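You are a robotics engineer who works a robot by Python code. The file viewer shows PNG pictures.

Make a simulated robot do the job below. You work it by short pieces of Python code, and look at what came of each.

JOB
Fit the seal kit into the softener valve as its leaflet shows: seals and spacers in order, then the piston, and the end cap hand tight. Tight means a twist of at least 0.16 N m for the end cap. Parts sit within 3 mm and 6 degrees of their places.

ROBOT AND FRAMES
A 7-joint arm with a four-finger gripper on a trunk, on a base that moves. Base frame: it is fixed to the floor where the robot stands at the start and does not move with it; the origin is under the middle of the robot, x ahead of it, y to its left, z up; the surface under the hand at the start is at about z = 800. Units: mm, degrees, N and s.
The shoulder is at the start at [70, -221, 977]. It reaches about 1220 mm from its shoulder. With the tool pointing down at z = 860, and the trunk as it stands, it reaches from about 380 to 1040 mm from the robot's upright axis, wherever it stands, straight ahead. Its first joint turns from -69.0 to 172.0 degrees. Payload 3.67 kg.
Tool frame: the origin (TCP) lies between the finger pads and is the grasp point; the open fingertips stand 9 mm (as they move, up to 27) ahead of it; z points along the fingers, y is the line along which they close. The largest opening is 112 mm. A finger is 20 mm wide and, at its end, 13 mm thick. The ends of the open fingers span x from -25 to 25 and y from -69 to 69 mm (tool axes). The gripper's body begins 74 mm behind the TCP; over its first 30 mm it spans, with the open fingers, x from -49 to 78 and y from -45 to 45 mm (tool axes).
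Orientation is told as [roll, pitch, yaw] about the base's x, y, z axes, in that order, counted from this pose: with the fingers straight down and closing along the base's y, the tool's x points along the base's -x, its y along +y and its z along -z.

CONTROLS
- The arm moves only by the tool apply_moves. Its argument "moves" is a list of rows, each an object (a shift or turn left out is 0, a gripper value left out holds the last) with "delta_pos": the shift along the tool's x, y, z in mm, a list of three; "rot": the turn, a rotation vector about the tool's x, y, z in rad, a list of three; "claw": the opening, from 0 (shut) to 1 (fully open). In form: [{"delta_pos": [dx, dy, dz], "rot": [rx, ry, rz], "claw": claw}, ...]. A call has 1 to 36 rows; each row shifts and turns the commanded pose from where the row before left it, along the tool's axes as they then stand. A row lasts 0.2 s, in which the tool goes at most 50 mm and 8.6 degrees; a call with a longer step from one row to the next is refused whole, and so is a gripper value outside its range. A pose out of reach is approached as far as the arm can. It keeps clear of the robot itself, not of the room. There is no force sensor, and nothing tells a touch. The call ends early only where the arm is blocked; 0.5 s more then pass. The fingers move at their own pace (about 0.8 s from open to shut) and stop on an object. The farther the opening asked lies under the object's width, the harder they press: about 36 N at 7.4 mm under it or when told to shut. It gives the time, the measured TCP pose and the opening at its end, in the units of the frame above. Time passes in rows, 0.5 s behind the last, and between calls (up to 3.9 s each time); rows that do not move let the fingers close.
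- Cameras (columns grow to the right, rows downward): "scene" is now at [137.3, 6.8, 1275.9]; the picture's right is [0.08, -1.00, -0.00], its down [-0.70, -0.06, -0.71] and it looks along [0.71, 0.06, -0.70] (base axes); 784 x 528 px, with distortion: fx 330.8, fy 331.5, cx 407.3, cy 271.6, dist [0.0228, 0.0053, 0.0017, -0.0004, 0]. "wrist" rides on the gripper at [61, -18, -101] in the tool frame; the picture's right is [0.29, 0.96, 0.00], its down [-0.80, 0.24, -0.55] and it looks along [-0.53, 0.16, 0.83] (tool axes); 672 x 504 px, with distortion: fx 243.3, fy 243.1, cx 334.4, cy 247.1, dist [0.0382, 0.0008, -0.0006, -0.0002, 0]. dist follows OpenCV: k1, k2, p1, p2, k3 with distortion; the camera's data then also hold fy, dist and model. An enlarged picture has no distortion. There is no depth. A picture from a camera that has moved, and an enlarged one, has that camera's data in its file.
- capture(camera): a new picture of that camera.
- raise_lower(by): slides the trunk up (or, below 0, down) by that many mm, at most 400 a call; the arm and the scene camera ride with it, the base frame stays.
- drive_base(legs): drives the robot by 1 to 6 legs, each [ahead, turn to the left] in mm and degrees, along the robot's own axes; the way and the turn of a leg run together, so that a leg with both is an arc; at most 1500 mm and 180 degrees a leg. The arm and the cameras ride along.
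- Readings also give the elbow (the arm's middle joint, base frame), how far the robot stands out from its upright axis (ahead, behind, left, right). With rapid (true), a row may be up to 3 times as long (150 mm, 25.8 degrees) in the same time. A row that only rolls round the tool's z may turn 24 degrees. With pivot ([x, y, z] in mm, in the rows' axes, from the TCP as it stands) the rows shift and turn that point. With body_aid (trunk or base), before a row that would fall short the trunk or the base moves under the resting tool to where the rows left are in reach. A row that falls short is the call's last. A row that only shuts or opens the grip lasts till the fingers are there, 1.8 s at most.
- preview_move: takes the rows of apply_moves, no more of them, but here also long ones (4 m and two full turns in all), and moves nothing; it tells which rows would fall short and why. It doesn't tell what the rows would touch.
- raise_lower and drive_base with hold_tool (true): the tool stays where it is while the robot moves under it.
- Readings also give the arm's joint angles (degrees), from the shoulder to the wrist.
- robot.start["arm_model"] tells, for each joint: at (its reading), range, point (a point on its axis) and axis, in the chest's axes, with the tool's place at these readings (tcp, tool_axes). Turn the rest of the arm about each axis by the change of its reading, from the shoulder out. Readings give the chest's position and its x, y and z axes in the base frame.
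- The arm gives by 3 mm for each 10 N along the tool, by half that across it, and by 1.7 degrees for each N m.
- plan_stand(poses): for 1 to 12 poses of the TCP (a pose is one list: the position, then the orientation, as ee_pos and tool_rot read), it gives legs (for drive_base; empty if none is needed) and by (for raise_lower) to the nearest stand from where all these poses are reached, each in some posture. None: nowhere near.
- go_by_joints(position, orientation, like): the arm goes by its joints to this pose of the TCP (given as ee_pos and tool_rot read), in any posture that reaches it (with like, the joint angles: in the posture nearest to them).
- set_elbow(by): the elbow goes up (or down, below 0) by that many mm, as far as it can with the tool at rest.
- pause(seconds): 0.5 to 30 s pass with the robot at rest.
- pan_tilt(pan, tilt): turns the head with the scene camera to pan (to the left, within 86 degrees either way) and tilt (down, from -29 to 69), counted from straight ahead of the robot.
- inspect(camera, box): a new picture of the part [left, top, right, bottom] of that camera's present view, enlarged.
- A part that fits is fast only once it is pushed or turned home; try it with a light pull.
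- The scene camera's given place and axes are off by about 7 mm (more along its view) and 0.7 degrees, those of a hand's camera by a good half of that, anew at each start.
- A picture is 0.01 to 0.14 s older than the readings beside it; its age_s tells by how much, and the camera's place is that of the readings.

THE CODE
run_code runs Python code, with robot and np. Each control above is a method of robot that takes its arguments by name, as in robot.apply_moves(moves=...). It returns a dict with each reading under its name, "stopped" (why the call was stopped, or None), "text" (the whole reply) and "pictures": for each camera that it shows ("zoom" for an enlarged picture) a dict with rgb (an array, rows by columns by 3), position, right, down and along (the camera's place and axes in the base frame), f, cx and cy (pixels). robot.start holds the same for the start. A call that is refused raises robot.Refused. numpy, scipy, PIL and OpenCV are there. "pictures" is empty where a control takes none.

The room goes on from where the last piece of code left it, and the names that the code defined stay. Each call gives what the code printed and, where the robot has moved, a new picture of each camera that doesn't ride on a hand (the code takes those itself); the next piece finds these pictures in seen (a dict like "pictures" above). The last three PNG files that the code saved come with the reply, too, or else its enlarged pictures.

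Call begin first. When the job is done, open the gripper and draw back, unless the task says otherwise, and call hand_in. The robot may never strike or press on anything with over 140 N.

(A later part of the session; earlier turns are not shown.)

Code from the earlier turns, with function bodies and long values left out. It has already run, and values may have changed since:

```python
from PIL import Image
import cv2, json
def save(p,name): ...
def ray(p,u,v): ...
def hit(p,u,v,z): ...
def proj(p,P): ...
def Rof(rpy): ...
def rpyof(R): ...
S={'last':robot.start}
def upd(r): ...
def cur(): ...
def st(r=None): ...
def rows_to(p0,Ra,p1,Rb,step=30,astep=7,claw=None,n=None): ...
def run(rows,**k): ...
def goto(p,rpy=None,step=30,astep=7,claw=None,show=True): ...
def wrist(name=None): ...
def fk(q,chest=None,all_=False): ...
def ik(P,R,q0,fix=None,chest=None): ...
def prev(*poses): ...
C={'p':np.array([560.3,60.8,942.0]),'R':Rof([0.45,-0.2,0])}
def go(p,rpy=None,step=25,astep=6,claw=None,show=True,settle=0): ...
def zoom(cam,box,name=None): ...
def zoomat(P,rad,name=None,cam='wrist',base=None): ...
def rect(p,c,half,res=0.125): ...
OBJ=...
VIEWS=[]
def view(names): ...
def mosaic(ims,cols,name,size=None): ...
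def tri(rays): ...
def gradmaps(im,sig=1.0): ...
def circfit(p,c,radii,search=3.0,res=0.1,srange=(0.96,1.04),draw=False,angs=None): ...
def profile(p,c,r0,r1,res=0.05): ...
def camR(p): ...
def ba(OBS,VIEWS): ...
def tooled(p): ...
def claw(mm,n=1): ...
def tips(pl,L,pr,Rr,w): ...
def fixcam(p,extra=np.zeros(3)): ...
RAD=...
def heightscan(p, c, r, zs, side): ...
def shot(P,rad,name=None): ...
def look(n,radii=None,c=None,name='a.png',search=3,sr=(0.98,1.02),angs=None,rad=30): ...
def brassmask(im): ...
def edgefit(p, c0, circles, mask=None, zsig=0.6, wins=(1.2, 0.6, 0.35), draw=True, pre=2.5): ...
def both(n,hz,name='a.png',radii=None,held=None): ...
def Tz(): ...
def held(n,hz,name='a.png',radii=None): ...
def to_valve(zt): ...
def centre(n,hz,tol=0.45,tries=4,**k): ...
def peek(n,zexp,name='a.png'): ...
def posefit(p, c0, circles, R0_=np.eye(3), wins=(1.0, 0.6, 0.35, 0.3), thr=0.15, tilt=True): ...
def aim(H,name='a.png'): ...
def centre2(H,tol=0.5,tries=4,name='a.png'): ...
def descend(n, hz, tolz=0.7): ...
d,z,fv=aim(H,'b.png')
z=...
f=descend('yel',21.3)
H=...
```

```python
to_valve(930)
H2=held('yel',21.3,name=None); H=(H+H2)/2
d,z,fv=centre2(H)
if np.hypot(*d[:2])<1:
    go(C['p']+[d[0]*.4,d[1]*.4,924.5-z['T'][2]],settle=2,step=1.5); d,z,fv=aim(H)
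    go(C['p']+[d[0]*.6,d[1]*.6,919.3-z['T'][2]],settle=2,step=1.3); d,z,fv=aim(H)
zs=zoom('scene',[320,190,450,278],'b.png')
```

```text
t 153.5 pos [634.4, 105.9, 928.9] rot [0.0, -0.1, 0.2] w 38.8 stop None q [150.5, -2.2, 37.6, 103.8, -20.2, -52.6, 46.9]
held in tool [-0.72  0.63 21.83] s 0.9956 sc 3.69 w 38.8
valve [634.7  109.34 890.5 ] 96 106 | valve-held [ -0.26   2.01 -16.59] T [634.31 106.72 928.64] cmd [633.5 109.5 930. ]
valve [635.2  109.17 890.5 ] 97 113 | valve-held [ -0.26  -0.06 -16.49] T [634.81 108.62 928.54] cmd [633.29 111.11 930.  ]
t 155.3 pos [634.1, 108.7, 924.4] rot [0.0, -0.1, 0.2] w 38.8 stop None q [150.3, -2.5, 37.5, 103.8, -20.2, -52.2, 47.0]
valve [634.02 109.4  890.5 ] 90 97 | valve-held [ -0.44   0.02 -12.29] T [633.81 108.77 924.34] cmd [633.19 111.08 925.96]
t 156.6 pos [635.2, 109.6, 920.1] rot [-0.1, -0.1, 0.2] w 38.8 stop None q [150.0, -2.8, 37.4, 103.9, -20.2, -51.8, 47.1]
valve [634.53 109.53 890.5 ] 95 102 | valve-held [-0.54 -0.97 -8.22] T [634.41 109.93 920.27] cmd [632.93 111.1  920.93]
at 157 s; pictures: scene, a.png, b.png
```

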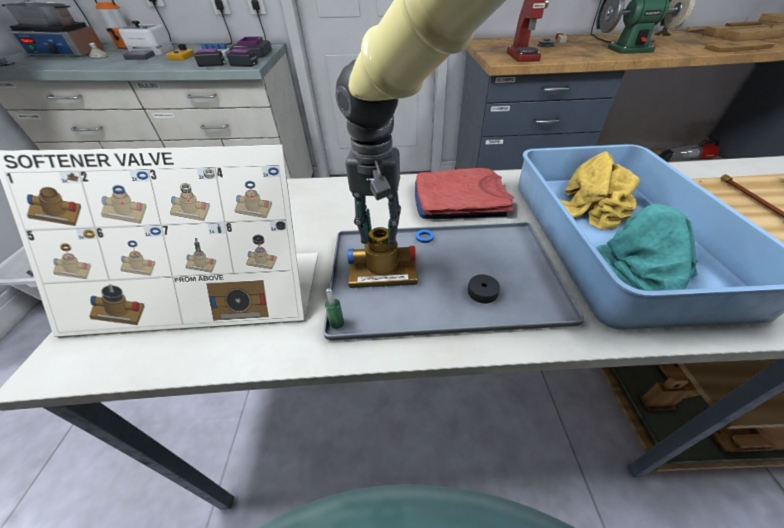

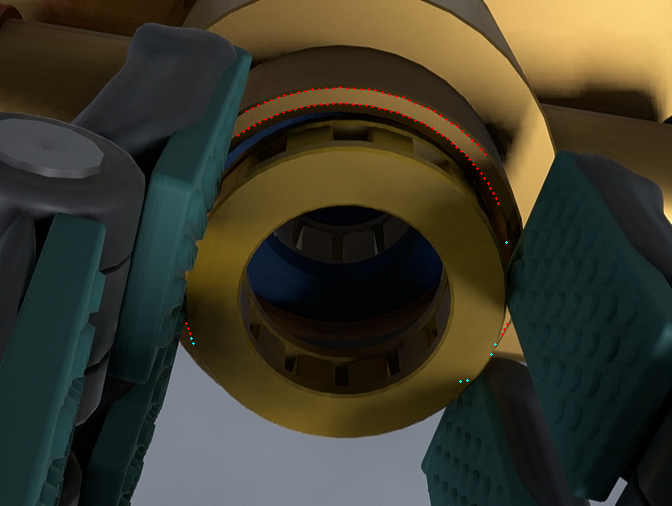

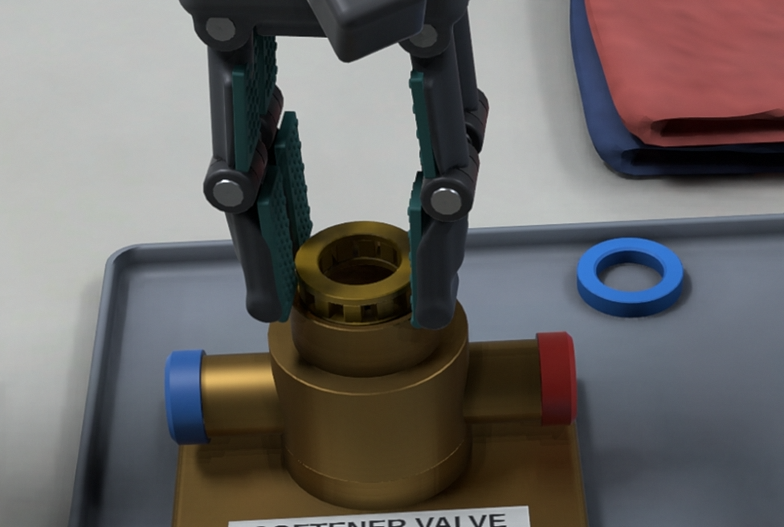

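```python
go(C['p']+[-0.2,-0.7,-1.0],settle=2); d,z,fv=aim(H,'b.png')
if np.hypot(*d[:2])<1.2 and z['T'][2]<921:
    print(claw(60)); go(C['p']+[0,0,22],step=8,show=False)
    z,fv,f=peek('yel',-11)
```

```text
t 157.3 pos [634.2, 110.4, 919.5] rot [0.0, 0.0, 0.2] w 38.8 stop None q [149.9, -2.8, 37.4, 103.9, -20.2, -51.7, 47.1]
valve [633.74 109.41 890.5 ] 98 102 | valve-held [-0.5  -1.32 -7.19] T [633.63 110.12 919.23] cmd [632.73 110.4  919.93]
at 157 s; pictures: scene, b.png
```

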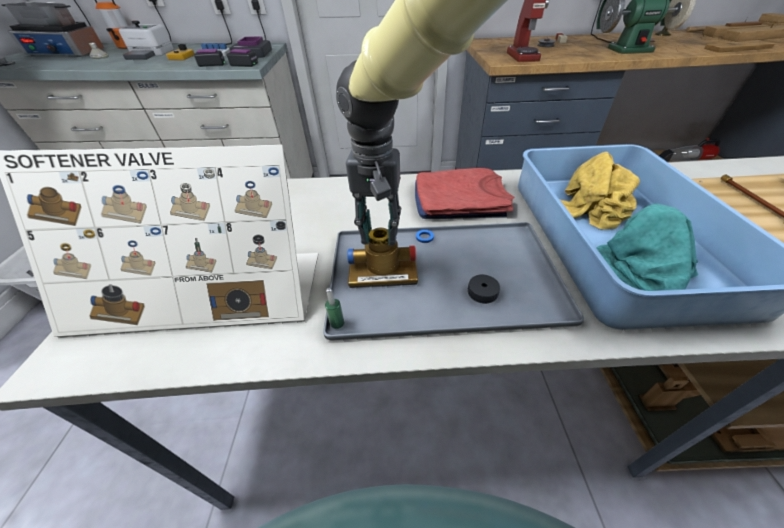

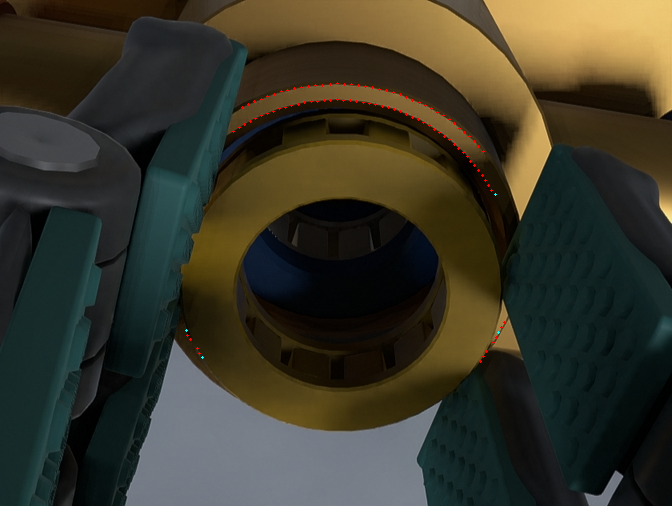

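```python
go(C['p']+[-0.1,-1.0,0],settle=2); d,z,fv=aim(H,'b.png')
if np.hypot(*d[:2])<1.2 and z['T'][2]<921:
    print(claw(60)); go(C['p']+[0,0,22],step=8,show=False)
    z,fv,f=peek('yel',-11)
```

```text
t 158.0 pos [635.2, 108.2, 919.4] rot [0.0, -0.1, 0.2] w 38.8 stop None q [150.0, -2.7, 37.3, 104.2, -20.2, -51.6, 47.0]
valve [635.36 109.43 890.5 ] 107 115 | valve-held [ 0.35  0.2  -7.54] T [634.36 108.62 919.59] cmd [632.63 109.4  919.93]
60.5
valve [634.19 110.63 889.48] 319 | part top - rim [  0.27   0.53 -12.44] expected -11 s 0.9907 sc 4.35
at 161 s; pictures: scene, b.png, a.png
```

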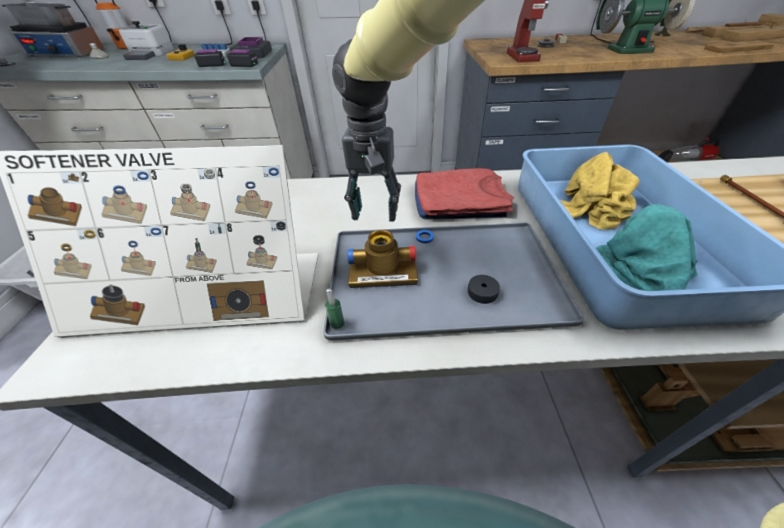

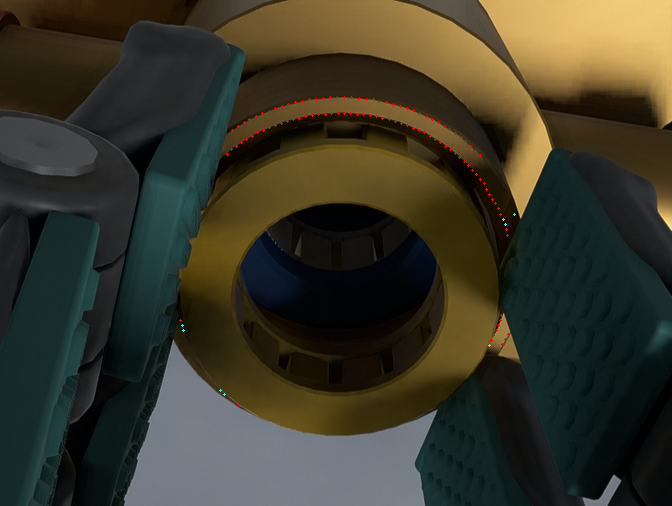

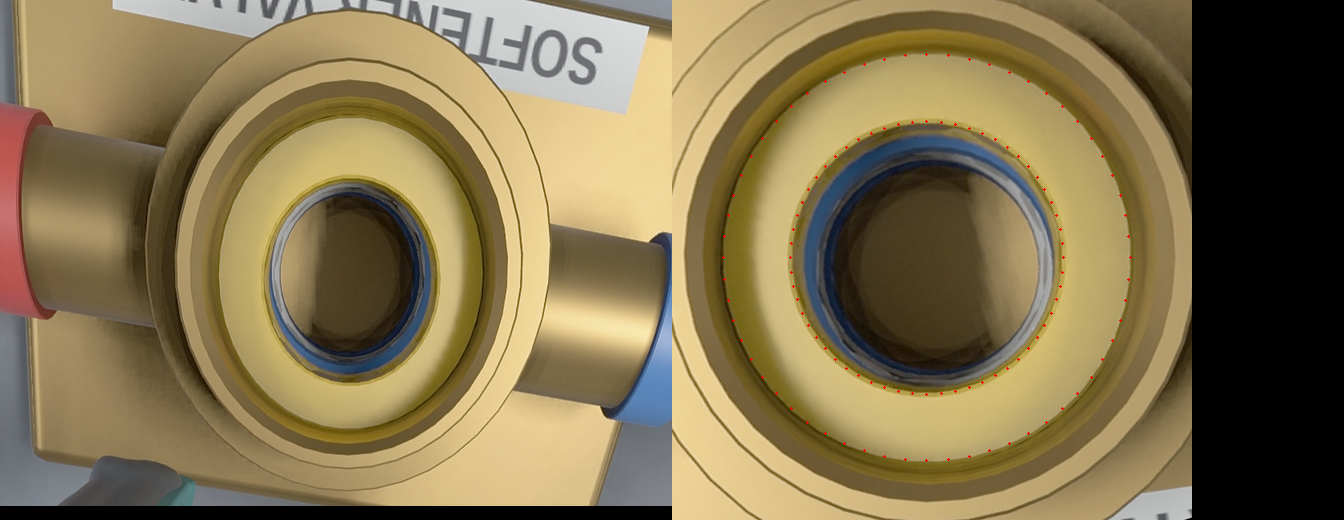

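```python
claw(52)
go([800,35,935],[0,0,8],show=False); go([825,50,905],settle=2)
f=look('s1',search=4,name=None,rad=45); OBJ['s1']=f['c'].tolist()
p=f['z']; im=rect(p,f['c'],50,0.14); n=im.shape[0]
a=np.radians(8); ex=np.array([np.cos(a),np.sin(a)]); ey=np.array([-np.sin(a),np.cos(a)])
def px(q): return [int(n/2-q[1]/.14),int(n/2-q[0]/.14)]
for s in (1,-1):
    cv2.polylines(im,[np.array([px(ex*u+ey*v*s) for u,v in[(-25,26),(25,26),(25,39),(-25,39)]])],True,(255,0,0),1)
mosaic([p['rgb'],im],2,'a.png')
```

```text
t 164.2 pos [825.6, 46.4, 904.2] rot [0.1, -0.1, 8.0] w 52.5 stop None q [134.5, 0.4, 33.0, 79.8, -26.3, -62.4, 29.1]
s1 c [751.01  26.83 811.  ] s 0.9992 score 2.92 T [824.81  47.05 904.8 ] c-T [-73.8  -20.22 -93.8 ] P-T [-73.81 -20.21 -93.96]
at 164 s; pictures: scene, a.png
```

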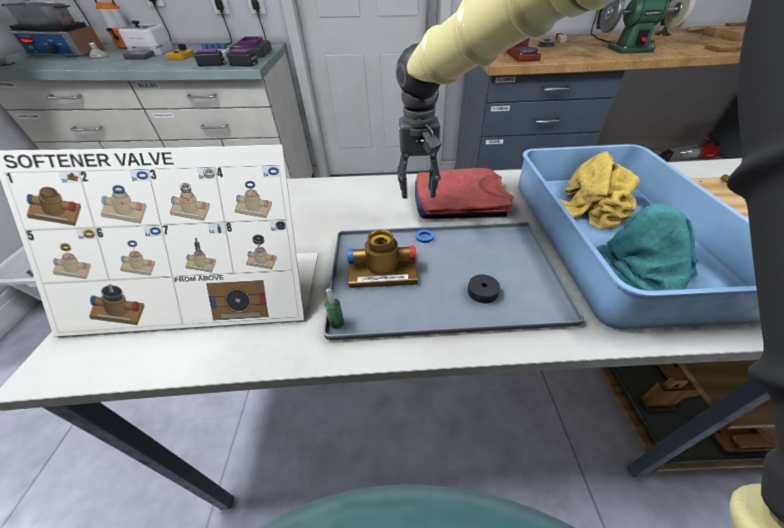

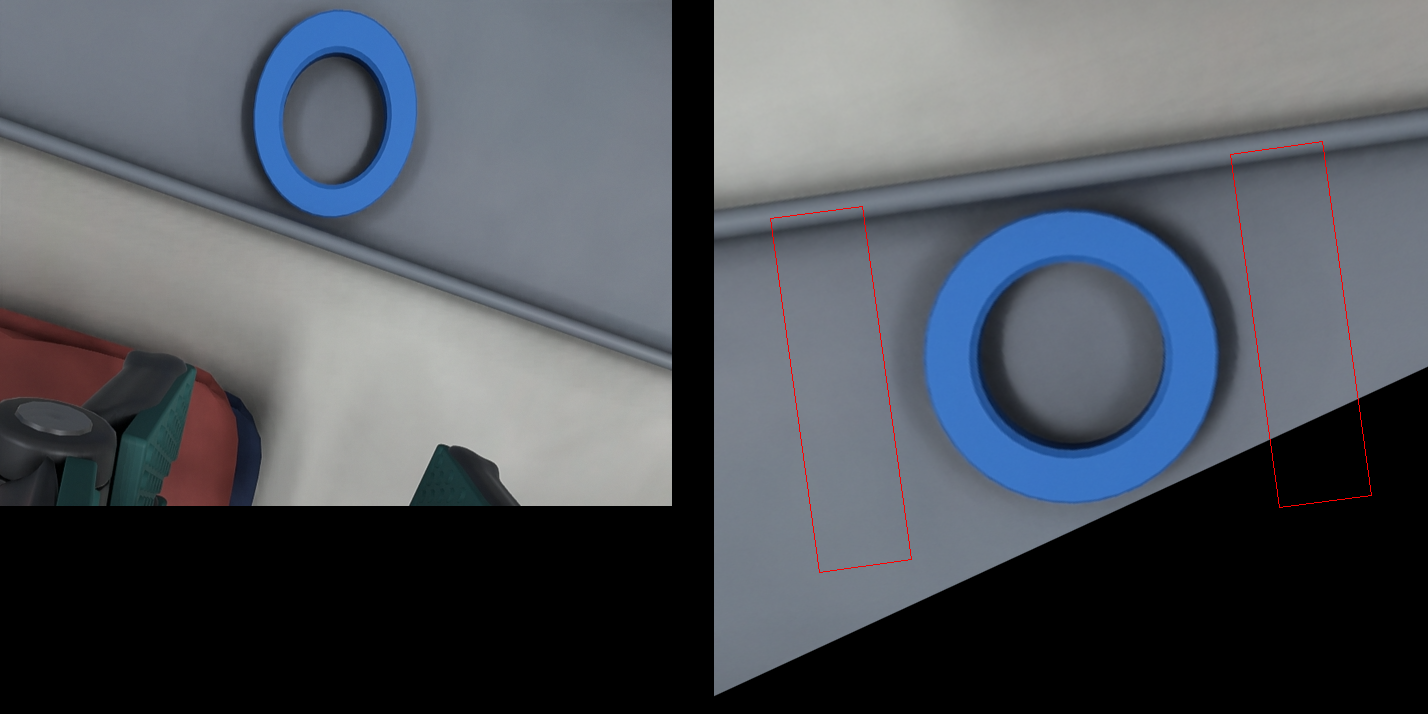

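```python
off=np.r_[-12*ex,0]
P=np.array(OBJ['s1'])+off
go([P[0],P[1],895],show=False); go([P[0],P[1],852],step=12,settle=2)
f=look('s1',search=4,name=None); d=f['c']+off-f['T']
if f['score']>2 and np.hypot(*d[:2])<5:
    go(C['p']+[d[0]*.8,d[1]*.8,d[2]+22],step=5,settle=2)
    f=look('s1',search=4); save(f['z']['full'],'b.png')
```

```text
t 166.8 pos [740.7, 23.5, 851.9] rot [0.0, -0.1, 8.0] w 52.5 stop None q [139.2, 2.6, 31.1, 96.7, -28.1, -51.1, 33.6]
s1 c [750.47  27.19 811.  ] s 0.9998 score 2.74 T [740.27  23.37 852.24] c-T [ 10.2    3.83 -41.24] P-T [ 10.22   3.83 -41.26]
t 168.3 pos [738.1, 25.4, 832.5] rot [0.0, -0.1, 8.0] w 52.5 stop None q [138.1, 1.7, 30.5, 97.2, -28.3, -49.2, 34.1]
s1 c [749.76  26.95 811.  ] s 0.9993 score 2.75 T [737.87  26.52 832.29] c-T [ 11.9    0.44 -21.29] P-T [ 11.94   0.46 -21.37]
at 168 s; pictures: scene, a.png, b.png
```

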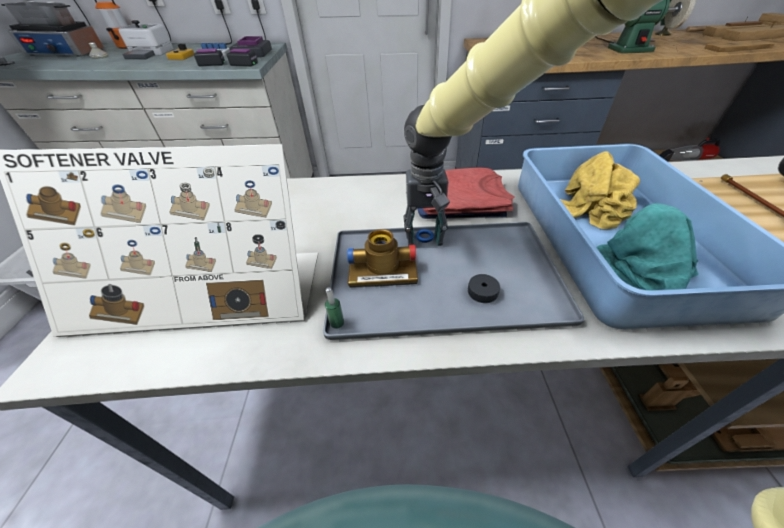

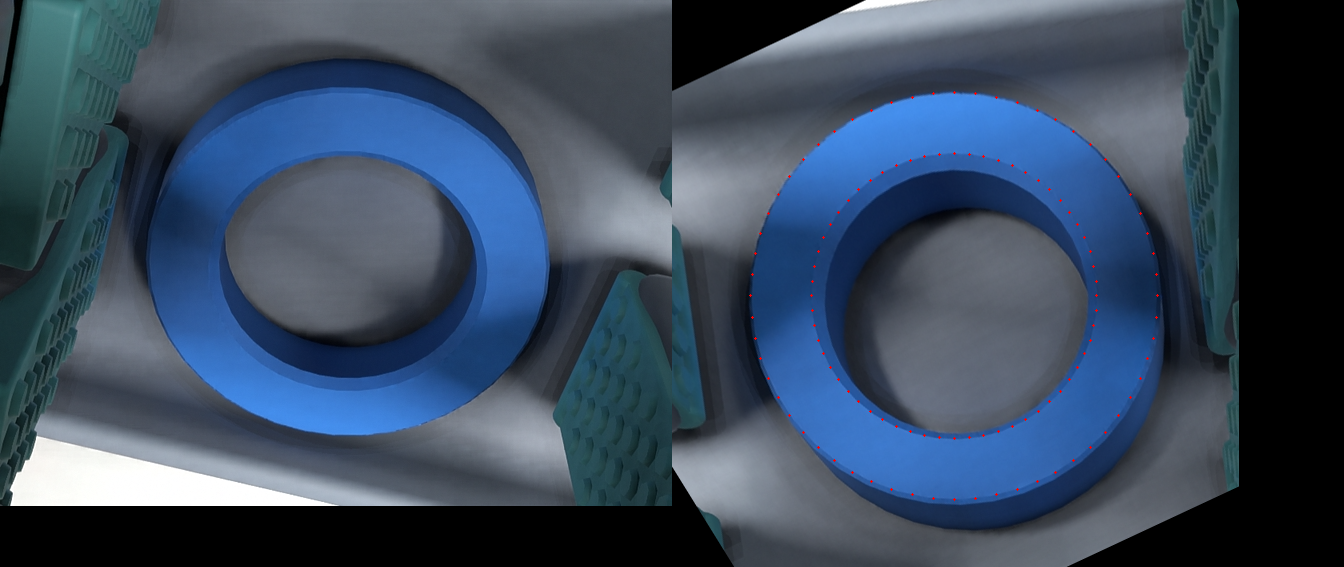

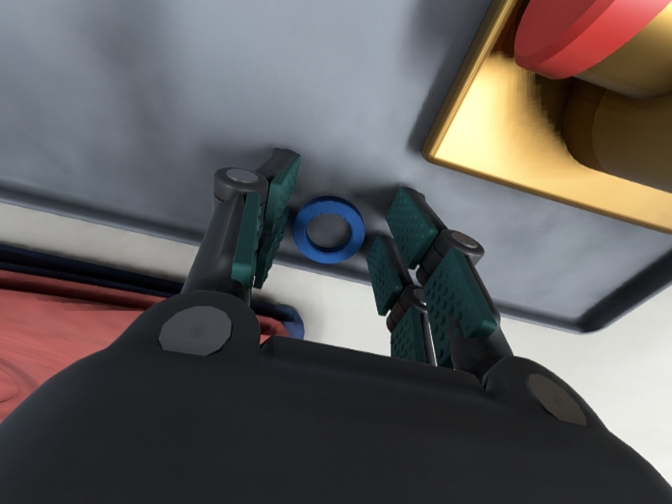

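```python
claw(46); print(claw(38))
z0=C['p'][2]
go(C['p']+[0,0,4],step=2,show=False); go(C['p']+[-28,-28,0],step=8,show=False); go(C['p']+[0,0,-4],step=2,settle=1)
print(claw(53))
T,Rt=cur(); OBJ['s1']=[T[0]+12,T[1]+1.7,811.0]
go(C['p']+[0,0,15],step=8,show=False); go([OBJ['s1'][0]-1,OBJ['s1'][1]+1,852],settle=2)
f=look('s1',search=5); OBJ['s1']=f['c'].tolist(); save(f['z']['full'],'b.png')
```

```text
40.7
t 172.6 pos [711.6, -3.8, 833.0] rot [0.2, 0.1, 8.0] w 40.7 stop None q [140.7, 4.1, 29.4, 102.8, -29.4, -46.9, 34.5]
53.2
t 174.9 pos [724.7, -3.5, 851.2] rot [0.2, 0.1, 8.0] w 53.2 stop None q [140.9, 4.5, 29.7, 100.5, -28.6, -49.4, 33.1]
s1 c [722.85  -1.   811.  ] s 1.0052 score 2.77 T [724.32  -3.38 851.76] c-T [ -1.47   2.39 -40.76] P-T [ -1.74   2.24 -40.05]
at 175 s; pictures: scene, a.png, b.png
```

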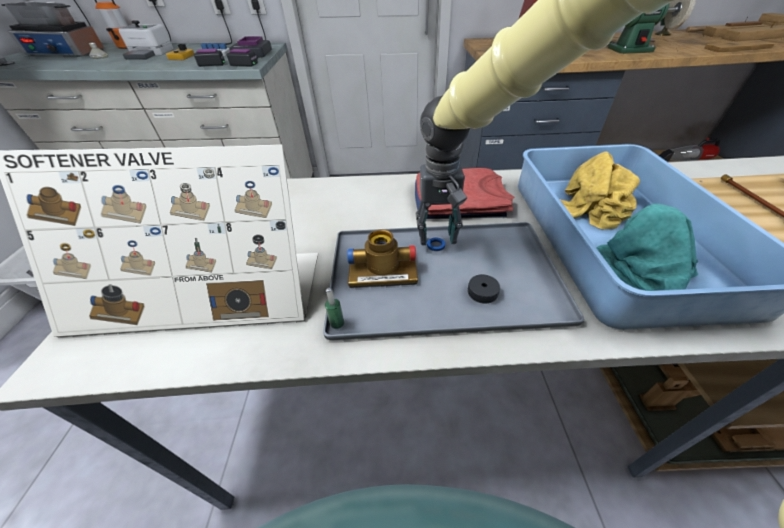

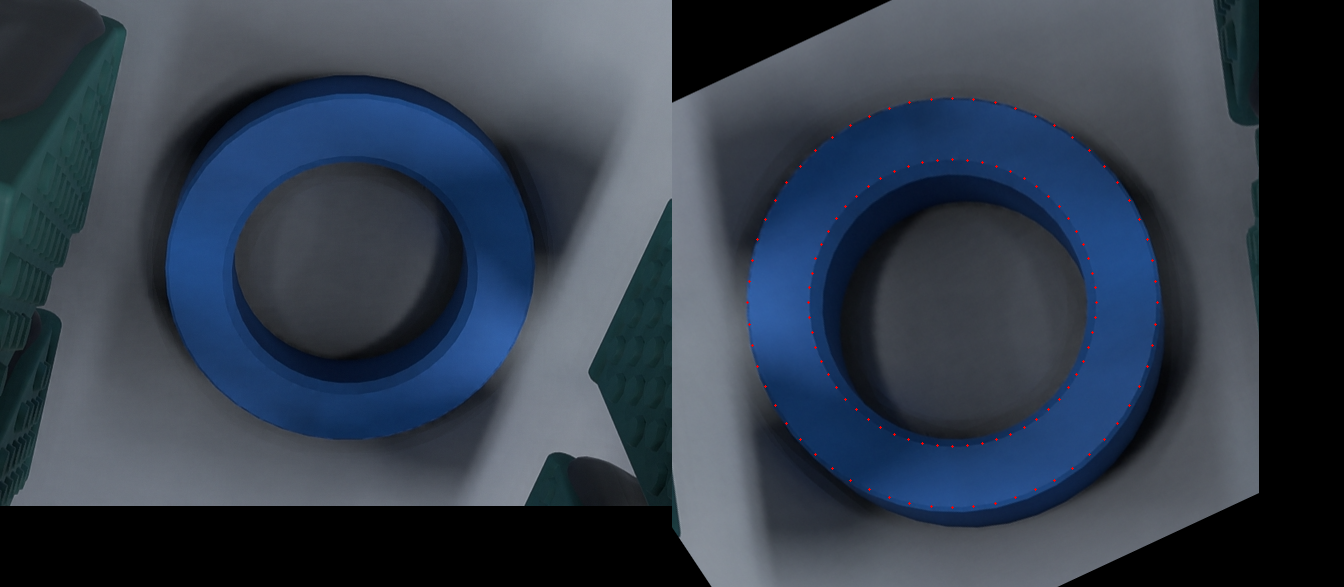

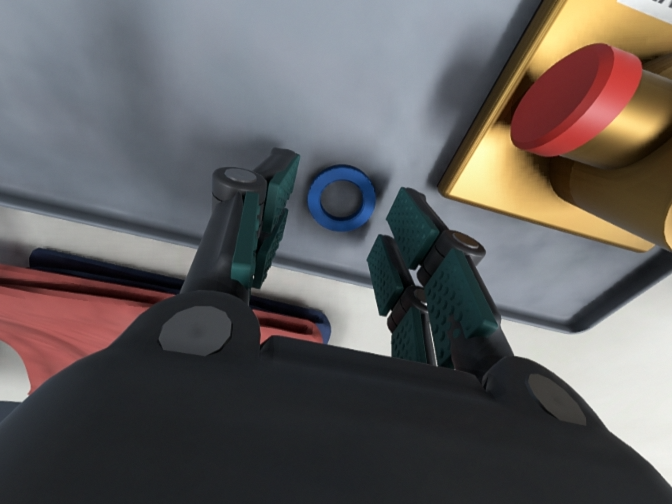

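```python
f=descend('s1',23.5)
if f:
    claw(46); print(claw(37)); go(C['p']+[0,0,25],step=8,settle=1)
    H=held('s1',23.3,name=None)
    if 38<S['last']['width']<41 and abs(H[2]-23.3)<1.5:
        to_valve(926)
        H=held('s1',H[2],name='c.png')
        d,z,fv=centre2(H)
        if np.hypot(*d[:2])<1:
            go(C['p']+[d[0]*.4,d[1]*.4,921.5-z['T'][2]],settle=2,step=1.5); d,z,fv=aim(H)
            go(C['p']+[d[0]*.6,d[1]*.6,918.0-z['T'][2]],settle=2,step=1.2); d,z,fv=aim(H)
        zs=zoom('scene',[320,190,450,278],'b.png')
```

```text
s1 c [722.85  -1.   811.  ] s 1.0047 score 2.79 T [724.32  -3.38 851.76] c-T [ -1.47   2.38 -40.76] P-T [ -1.72   2.25 -40.11]
s1 c [723.2  -1.  811. ] s 0.9977 score 2.66 T [722.56  -1.32 845.42] c-T [  0.64   0.33 -34.42] P-T [  0.77   0.39 -34.72]
s1 c [722.23  -0.63 811.  ] s 0.9955 score 2.79 T [722.62  -0.13 833.36] c-T [ -0.39  -0.5  -22.36] P-T [ -0.15  -0.38 -22.91]
s1 c [722.74  -0.85 811.  ] s 0.9978 score 2.79 T [723.46  -0.57 835.62] c-T [ -0.71  -0.28 -24.62] P-T [ -0.6   -0.22 -24.88]
s1 c [722.78  -0.61 811.  ] s 0.9979 score 2.80 T [723.27  -0.88 833.61] c-T [ -0.49   0.28 -22.61] P-T [ -0.38   0.33 -22.86]
39.2
t 180.6 pos [723.9, -2.3, 858.6] rot [0.2, 0.1, 8.0] w 39.2 stop None q [141.4, 4.7, 30.0, 100.4, -28.5, -50.1, 33.1]
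held in tool [-0.55  0.1  23.17] s 1.0011 sc 2.90 w 39.2
t 184.9 pos [635.4, 106.8, 924.0] rot [0.1, -0.2, 0.0] w 39.2 stop None q [150.6, -2.8, 37.0, 103.9, -19.6, -51.8, 46.5]
held in tool [-0.26  0.55 23.17] s 1.0001 sc 3.39 w 39.2
valve [634.06 108.78 890.5 ] 90 95 | valve-held [ -0.96   1.34 -10.94] T [634.68 106.85 924.61] cmd [633.5 109.5 926. ]
valve [635.31 109.26 890.5 ] 86 94 | valve-held [  0.59  -1.07 -12.84] T [634.38 109.75 926.51] cmd [632.73 110.57 926.  ]
valve [634.5  108.82 890.5 ] 90 95 | valve-held [ -0.73  -0.12 -11.24] T [634.88 108.35 924.91] cmd [633.2  109.71 926.  ]
valve [634.66 110.09 890.5 ] 89 92 | valve-held [ -0.91  -0.1  -11.59] T [635.23 109.6  925.26] cmd [632.62 109.62 926.  ]
t 188.1 pos [634.3, 109.2, 920.7] rot [0.1, -0.2, 0.0] w 39.2 stop None q [150.3, -2.7, 37.3, 104.1, -20.1, -51.6, 47.1]
valve [634.98 109.91 890.5 ] 88 93 | valve-held [ 0.35  0.28 -7.54] T [634.28 109.05 921.21] cmd [632.25 109.58 922.24]
t 189.2 pos [635.2, 107.7, 918.8] rot [0.1, -0.2, 0.0] w 39.2 stop None q [150.1, -2.8, 37.2, 104.2, -20.1, -51.3, 47.1]
valve [635.21 109.23 890.5 ] 101 107 | valve-held [ 0.19  0.14 -4.69] T [634.68 108.5  918.36] cmd [632.47 109.75 919.04]
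at 189 s; pictures: scene, c.png, a.png, b.png
```

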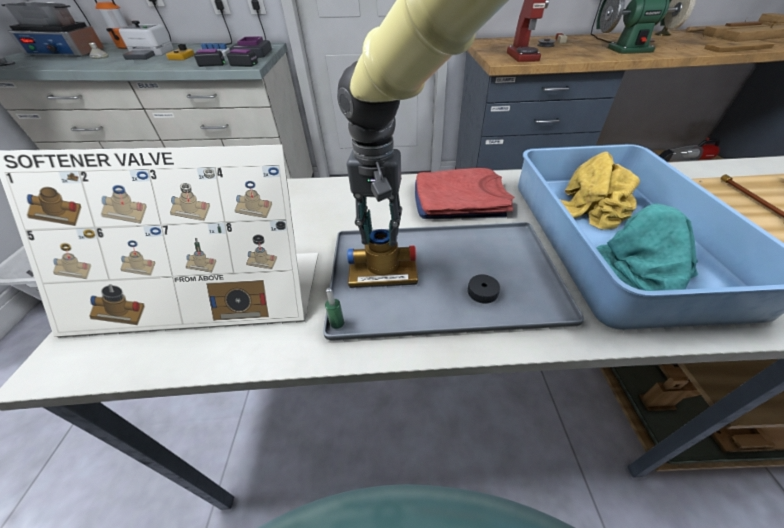

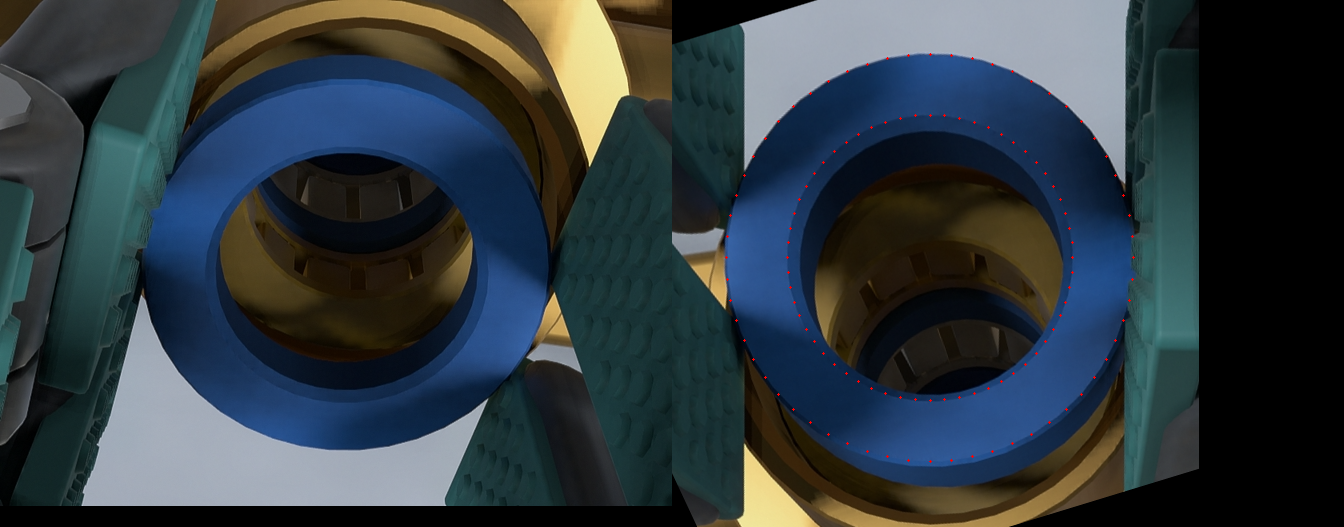

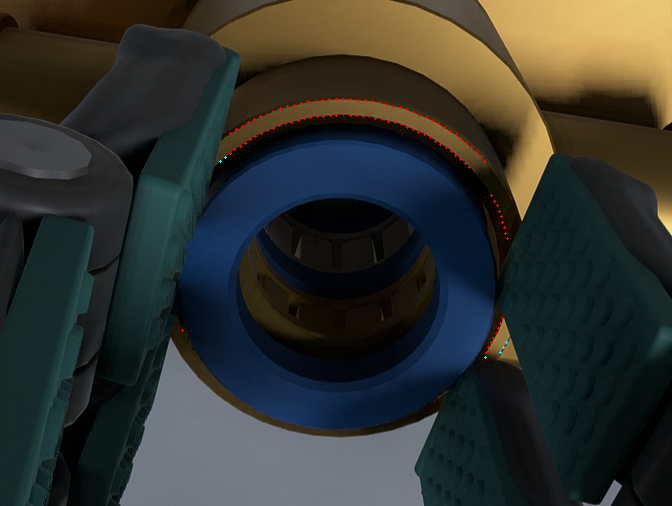

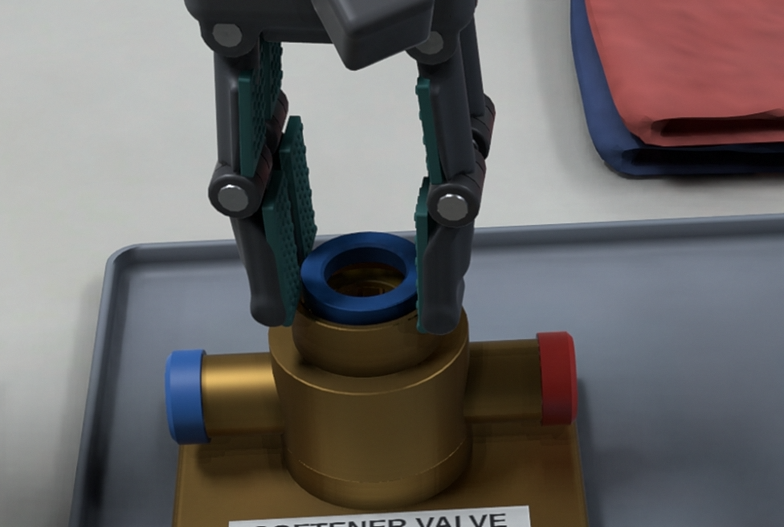

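```python
print(claw(60)); go(C['p']+[0,0,22],step=8,show=False)
z,fv,f=peek('s1',-3.5)
go([620,110,965],show=False); go([530,120,965],settle=2)
PV=[shot([490,172,860],45,'b.png')]
go([470,100,965],settle=2)
PV.append(shot([490,172,860],45,'c.png'))
```

```text
60.2
valve [634.82 109.53 889.91] 321 | part top - rim [-0.3  -0.35 -2.78] expected -3.5 s 1.0050 sc 3.98
t 194.6 pos [532.4, 120.0, 966.8] rot [0.1, -0.3, 0.1] w 60.2 stop None q [159.9, -1.1, 42.8, 113.5, -16.4, -51.7, 51.5]
t 195.8 pos [472.4, 99.7, 965.4] rot [0.1, -0.2, 0.0] w 60.2 stop None q [162.2, 3.7, 47.1, 121.4, -20.2, -50.4, 58.3]
at 196 s; pictures: scene, a.png, b.png, c.png
```

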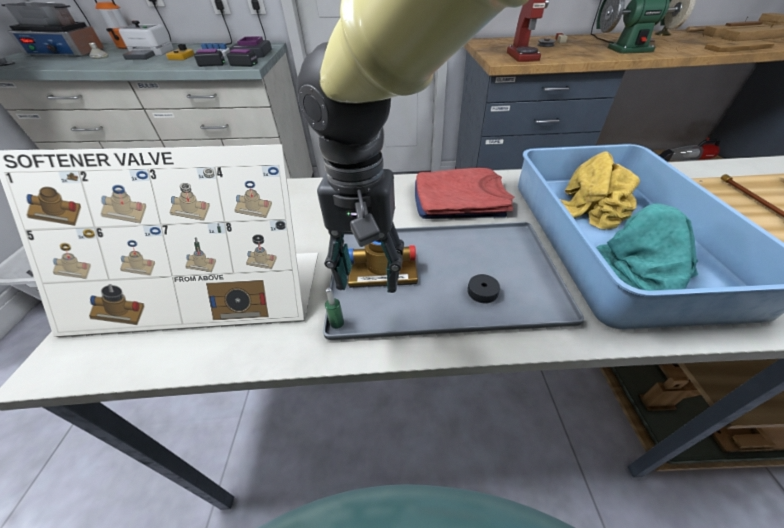

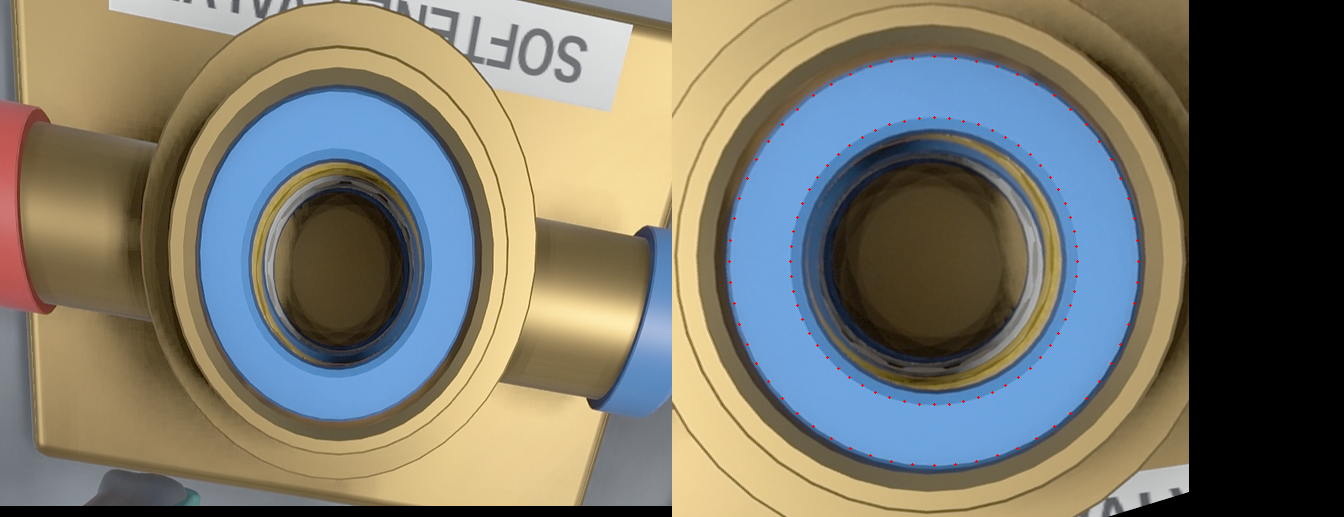

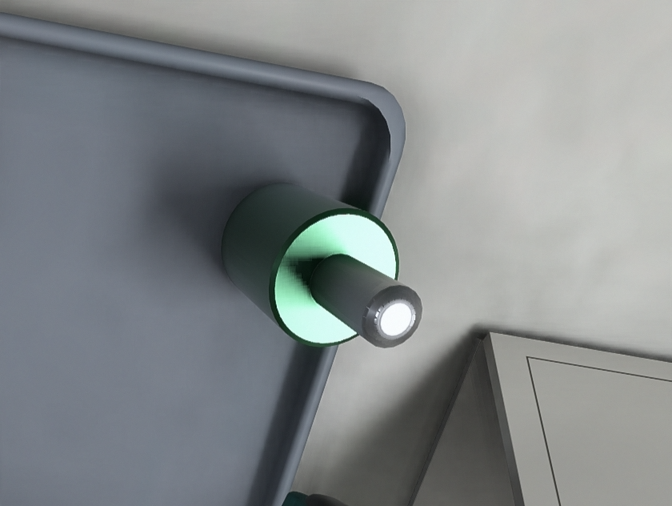

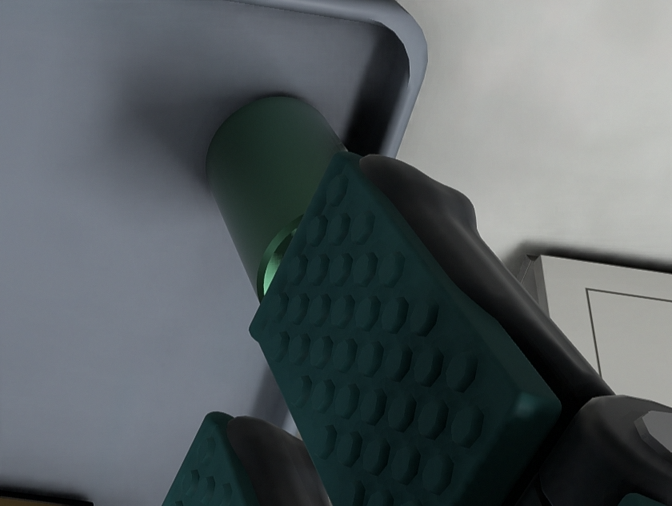

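```python
pa=fixcam(VIEWS[2]['z']['pist']); pb=fixcam(VIEWS[3]['z']['pist']); fa=fixcam(VIEWS[2]['full']); fb=fixcam(VIEWS[3]['full'])
top,e=tri([ray(PV[0],396,318),ray(fa,650/1,98/1) if False else ray(fa,(1393-941)/0.7,69/0.7),ray(fb,437/0.7,(538-353)/0.7)]); print(top,e)
mosaic([pa['rgb'],pb['rgb']],2,'a.png')
o,d=ray(PV[0],334,278); t=((top[:2]-o[:2])@d[:2])/(d[:2]@d[:2]); print('body top',o+d*t)
print('leaflet corner',hit(PV[0],488,332,801),hit(PV[1],540,256,801))
mosaic([PV[0]['full']['rgb'],PV[1]['full']['rgb']],2,'b.png')
```

```text
[487.89 172.75 893.71] [0.68, 0.62, 0.05]
body top [488.3  172.67 857.79]
leaflet corner [491.92 236.83 801.  ] [493.66 237.23 801.  ]
at 196 s; pictures: a.png, b.png
```

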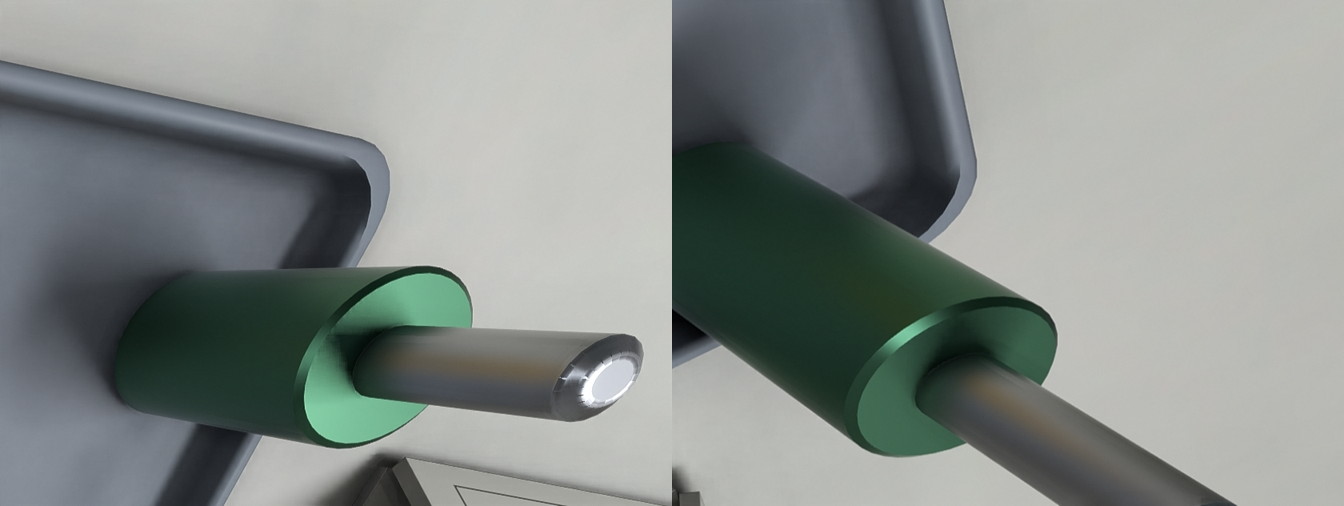

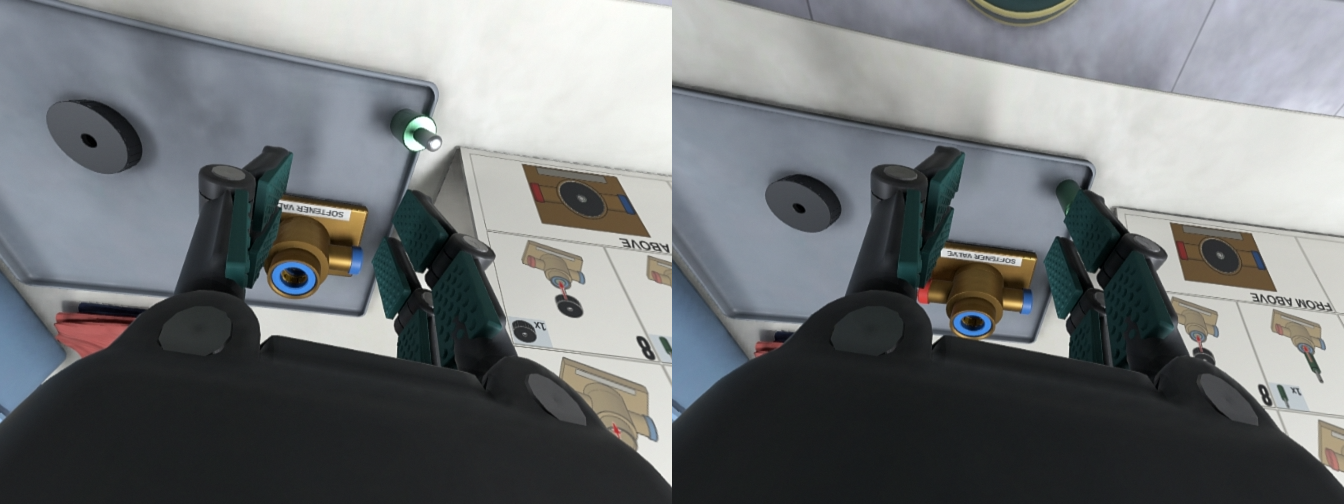

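```python
OBJ['pist']=[488.1,172.7,857.8]
g=circfit(PV[0],OBJ['pist'],[11.7],search=2,srange=(0.94,1.06)); print(g['c'],g['s'],[(float(a),float(b)) for a,b in profile(PV[0],g['c'],9,15) if b>0.02])
RAD['pist']=[11.7*g['s']]
g=circfit(PV[0],top,[3.0],search=2,srange=(0.8,1.2)); print(g['c'],g['s'],[(float(a),float(b)) for a,b in profile(PV[0],g['c'],1,8) if b>0.02])
claw(42)
t=prev(([487,172.7,965],[0,0,0]),([487,172.7,870],[0,0,0]))
if 'every row' in t:
    go([487,172.7,965],step=15,show=False); go([487,172.7,930],step=12,settle=2)
    f=look('pist',search=3); save(f['z']['full'],'b.png')
```

```text
[488.68 172.96 857.8 ] 1.0155635567621417 [(11.9, 0.3666), (12.65, 0.0367), (12.75, 0.0345)]
[488.49 173.54 893.71] 0.9459754529437012 [(2.85, 0.1098), (3.15, 0.029), (3.35, 0.0335), (3.65, 0.0286), (3.85, 0.0248)]
2 every row is in reach
t 198.9 pos [487.4, 171.7, 928.9] rot [0.1, -0.2, 0.0] w 42.1 stop None q [155.8, -3.0, 50.5, 115.2, -22.4, -48.8, 63.7]
pist c [488.11 172.06 857.8 ] s 1.0177 score 1.48 T [487.13 172.35 929.11] c-T [  0.98  -0.29 -71.31] P-T [ -0.04  -0.61 -68.36]
at 199 s; pictures: scene, a.png, b.png
```

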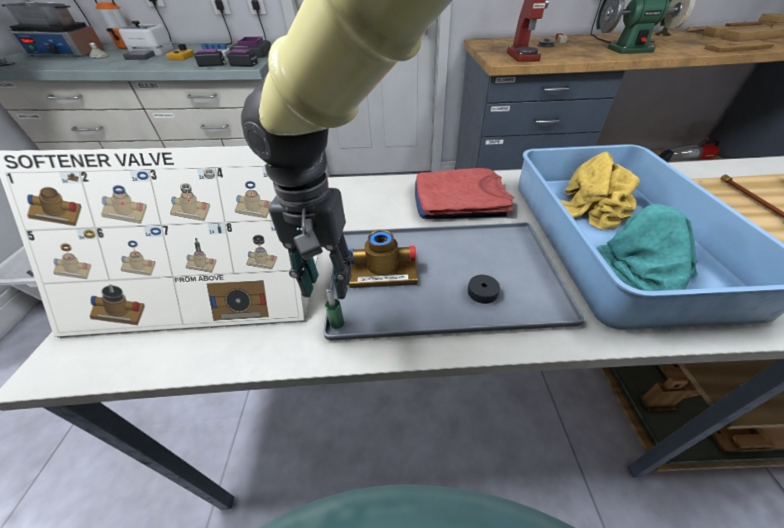

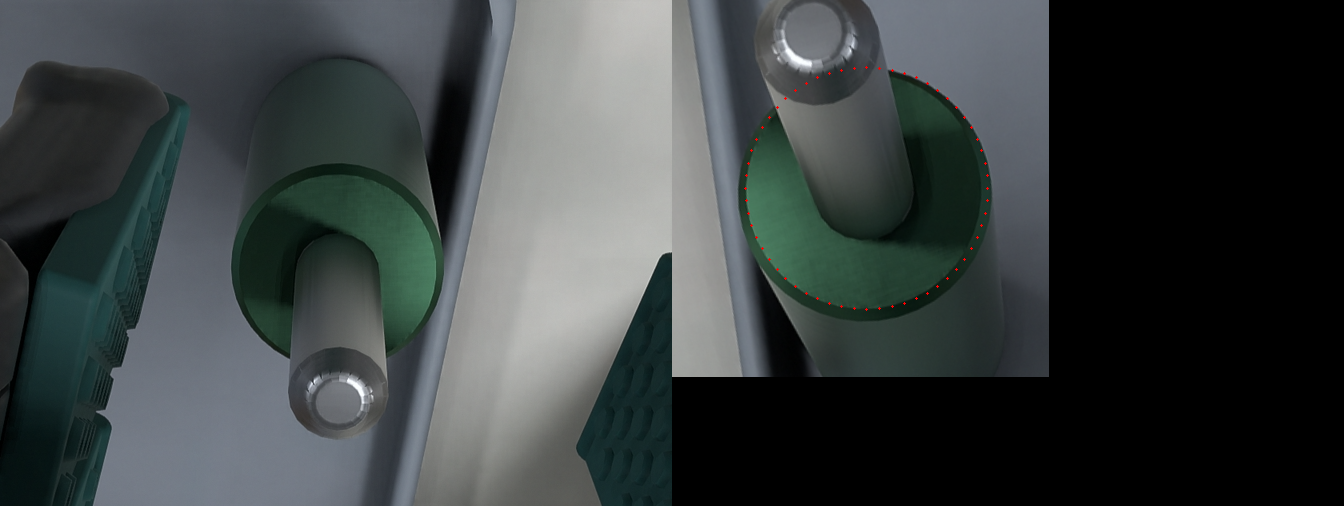

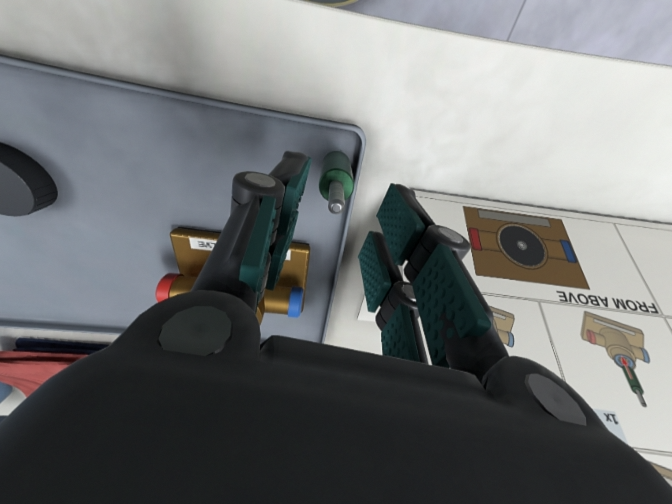

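```python
PC=[(11.8,0,-1,130),(12.7,-0.9,0,70)]
def lookp(c=None,name='a.png',zsig=0.01):
    c=np.array(OBJ['pist'] if c is None else c,float); z=shot(c,24)
    e=edgefit(z,c,PC,None,zsig=zsig); e['T']=z['T']; e['z']=z
    print('piston',e['P'],e['n'],e['N'],e['med'],'P-T',e['P']-z['T'],'tool',z['tcp'][1].T@(e['P']-z['T']))
    if name: Image.fromarray(e['im']).save(name)
    return e
e=lookp(name=None); d=e['P']-e['T']
go(C['p']+[d[0]*.6,d[1]*.6,-35],step=10,settle=2)
e=lookp(name='b.png'); d=e['P']-e['T']
if np.hypot(*d[:2])<4 and e['n']>60:
    go(C['p']+[d[0]*.7,d[1]*.7,d[2]+13],step=8,settle=2)
    e=lookp()
zs=zoom('scene',[270,240,400,345],'c.png')
```

```text
piston [487.81 172.35 857.8 ] 166 167 [-0.05, 0.05] P-T [  0.68   0.   -71.31] tool [-0.43 -0.12 71.31]
t 200.2 pos [489.0, 172.6, 893.1] rot [0.1, -0.2, 0.0] w 42.1 stop None q [153.9, -4.8, 49.3, 116.5, -24.0, -44.9, 64.8]
piston [488.43 173.1  857.8 ] 169 169 [-0.05, 0.01] P-T [ -0.15   0.35 -34.71] tool [ 0.27  0.29 34.71]
t 201.3 pos [489.6, 171.7, 871.5] rot [0.1, -0.2, 0.0] w 42.1 stop None q [152.9, -6.2, 48.3, 117.1, -24.4, -42.4, 65.0]
piston [488.79 172.57 857.8 ] 174 174 [-0.0, 0.05] P-T [ -0.54   0.87 -13.61] tool [ 0.59  0.85 13.61]
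at 201 s; pictures: scene, b.png, a.png, c.png
```

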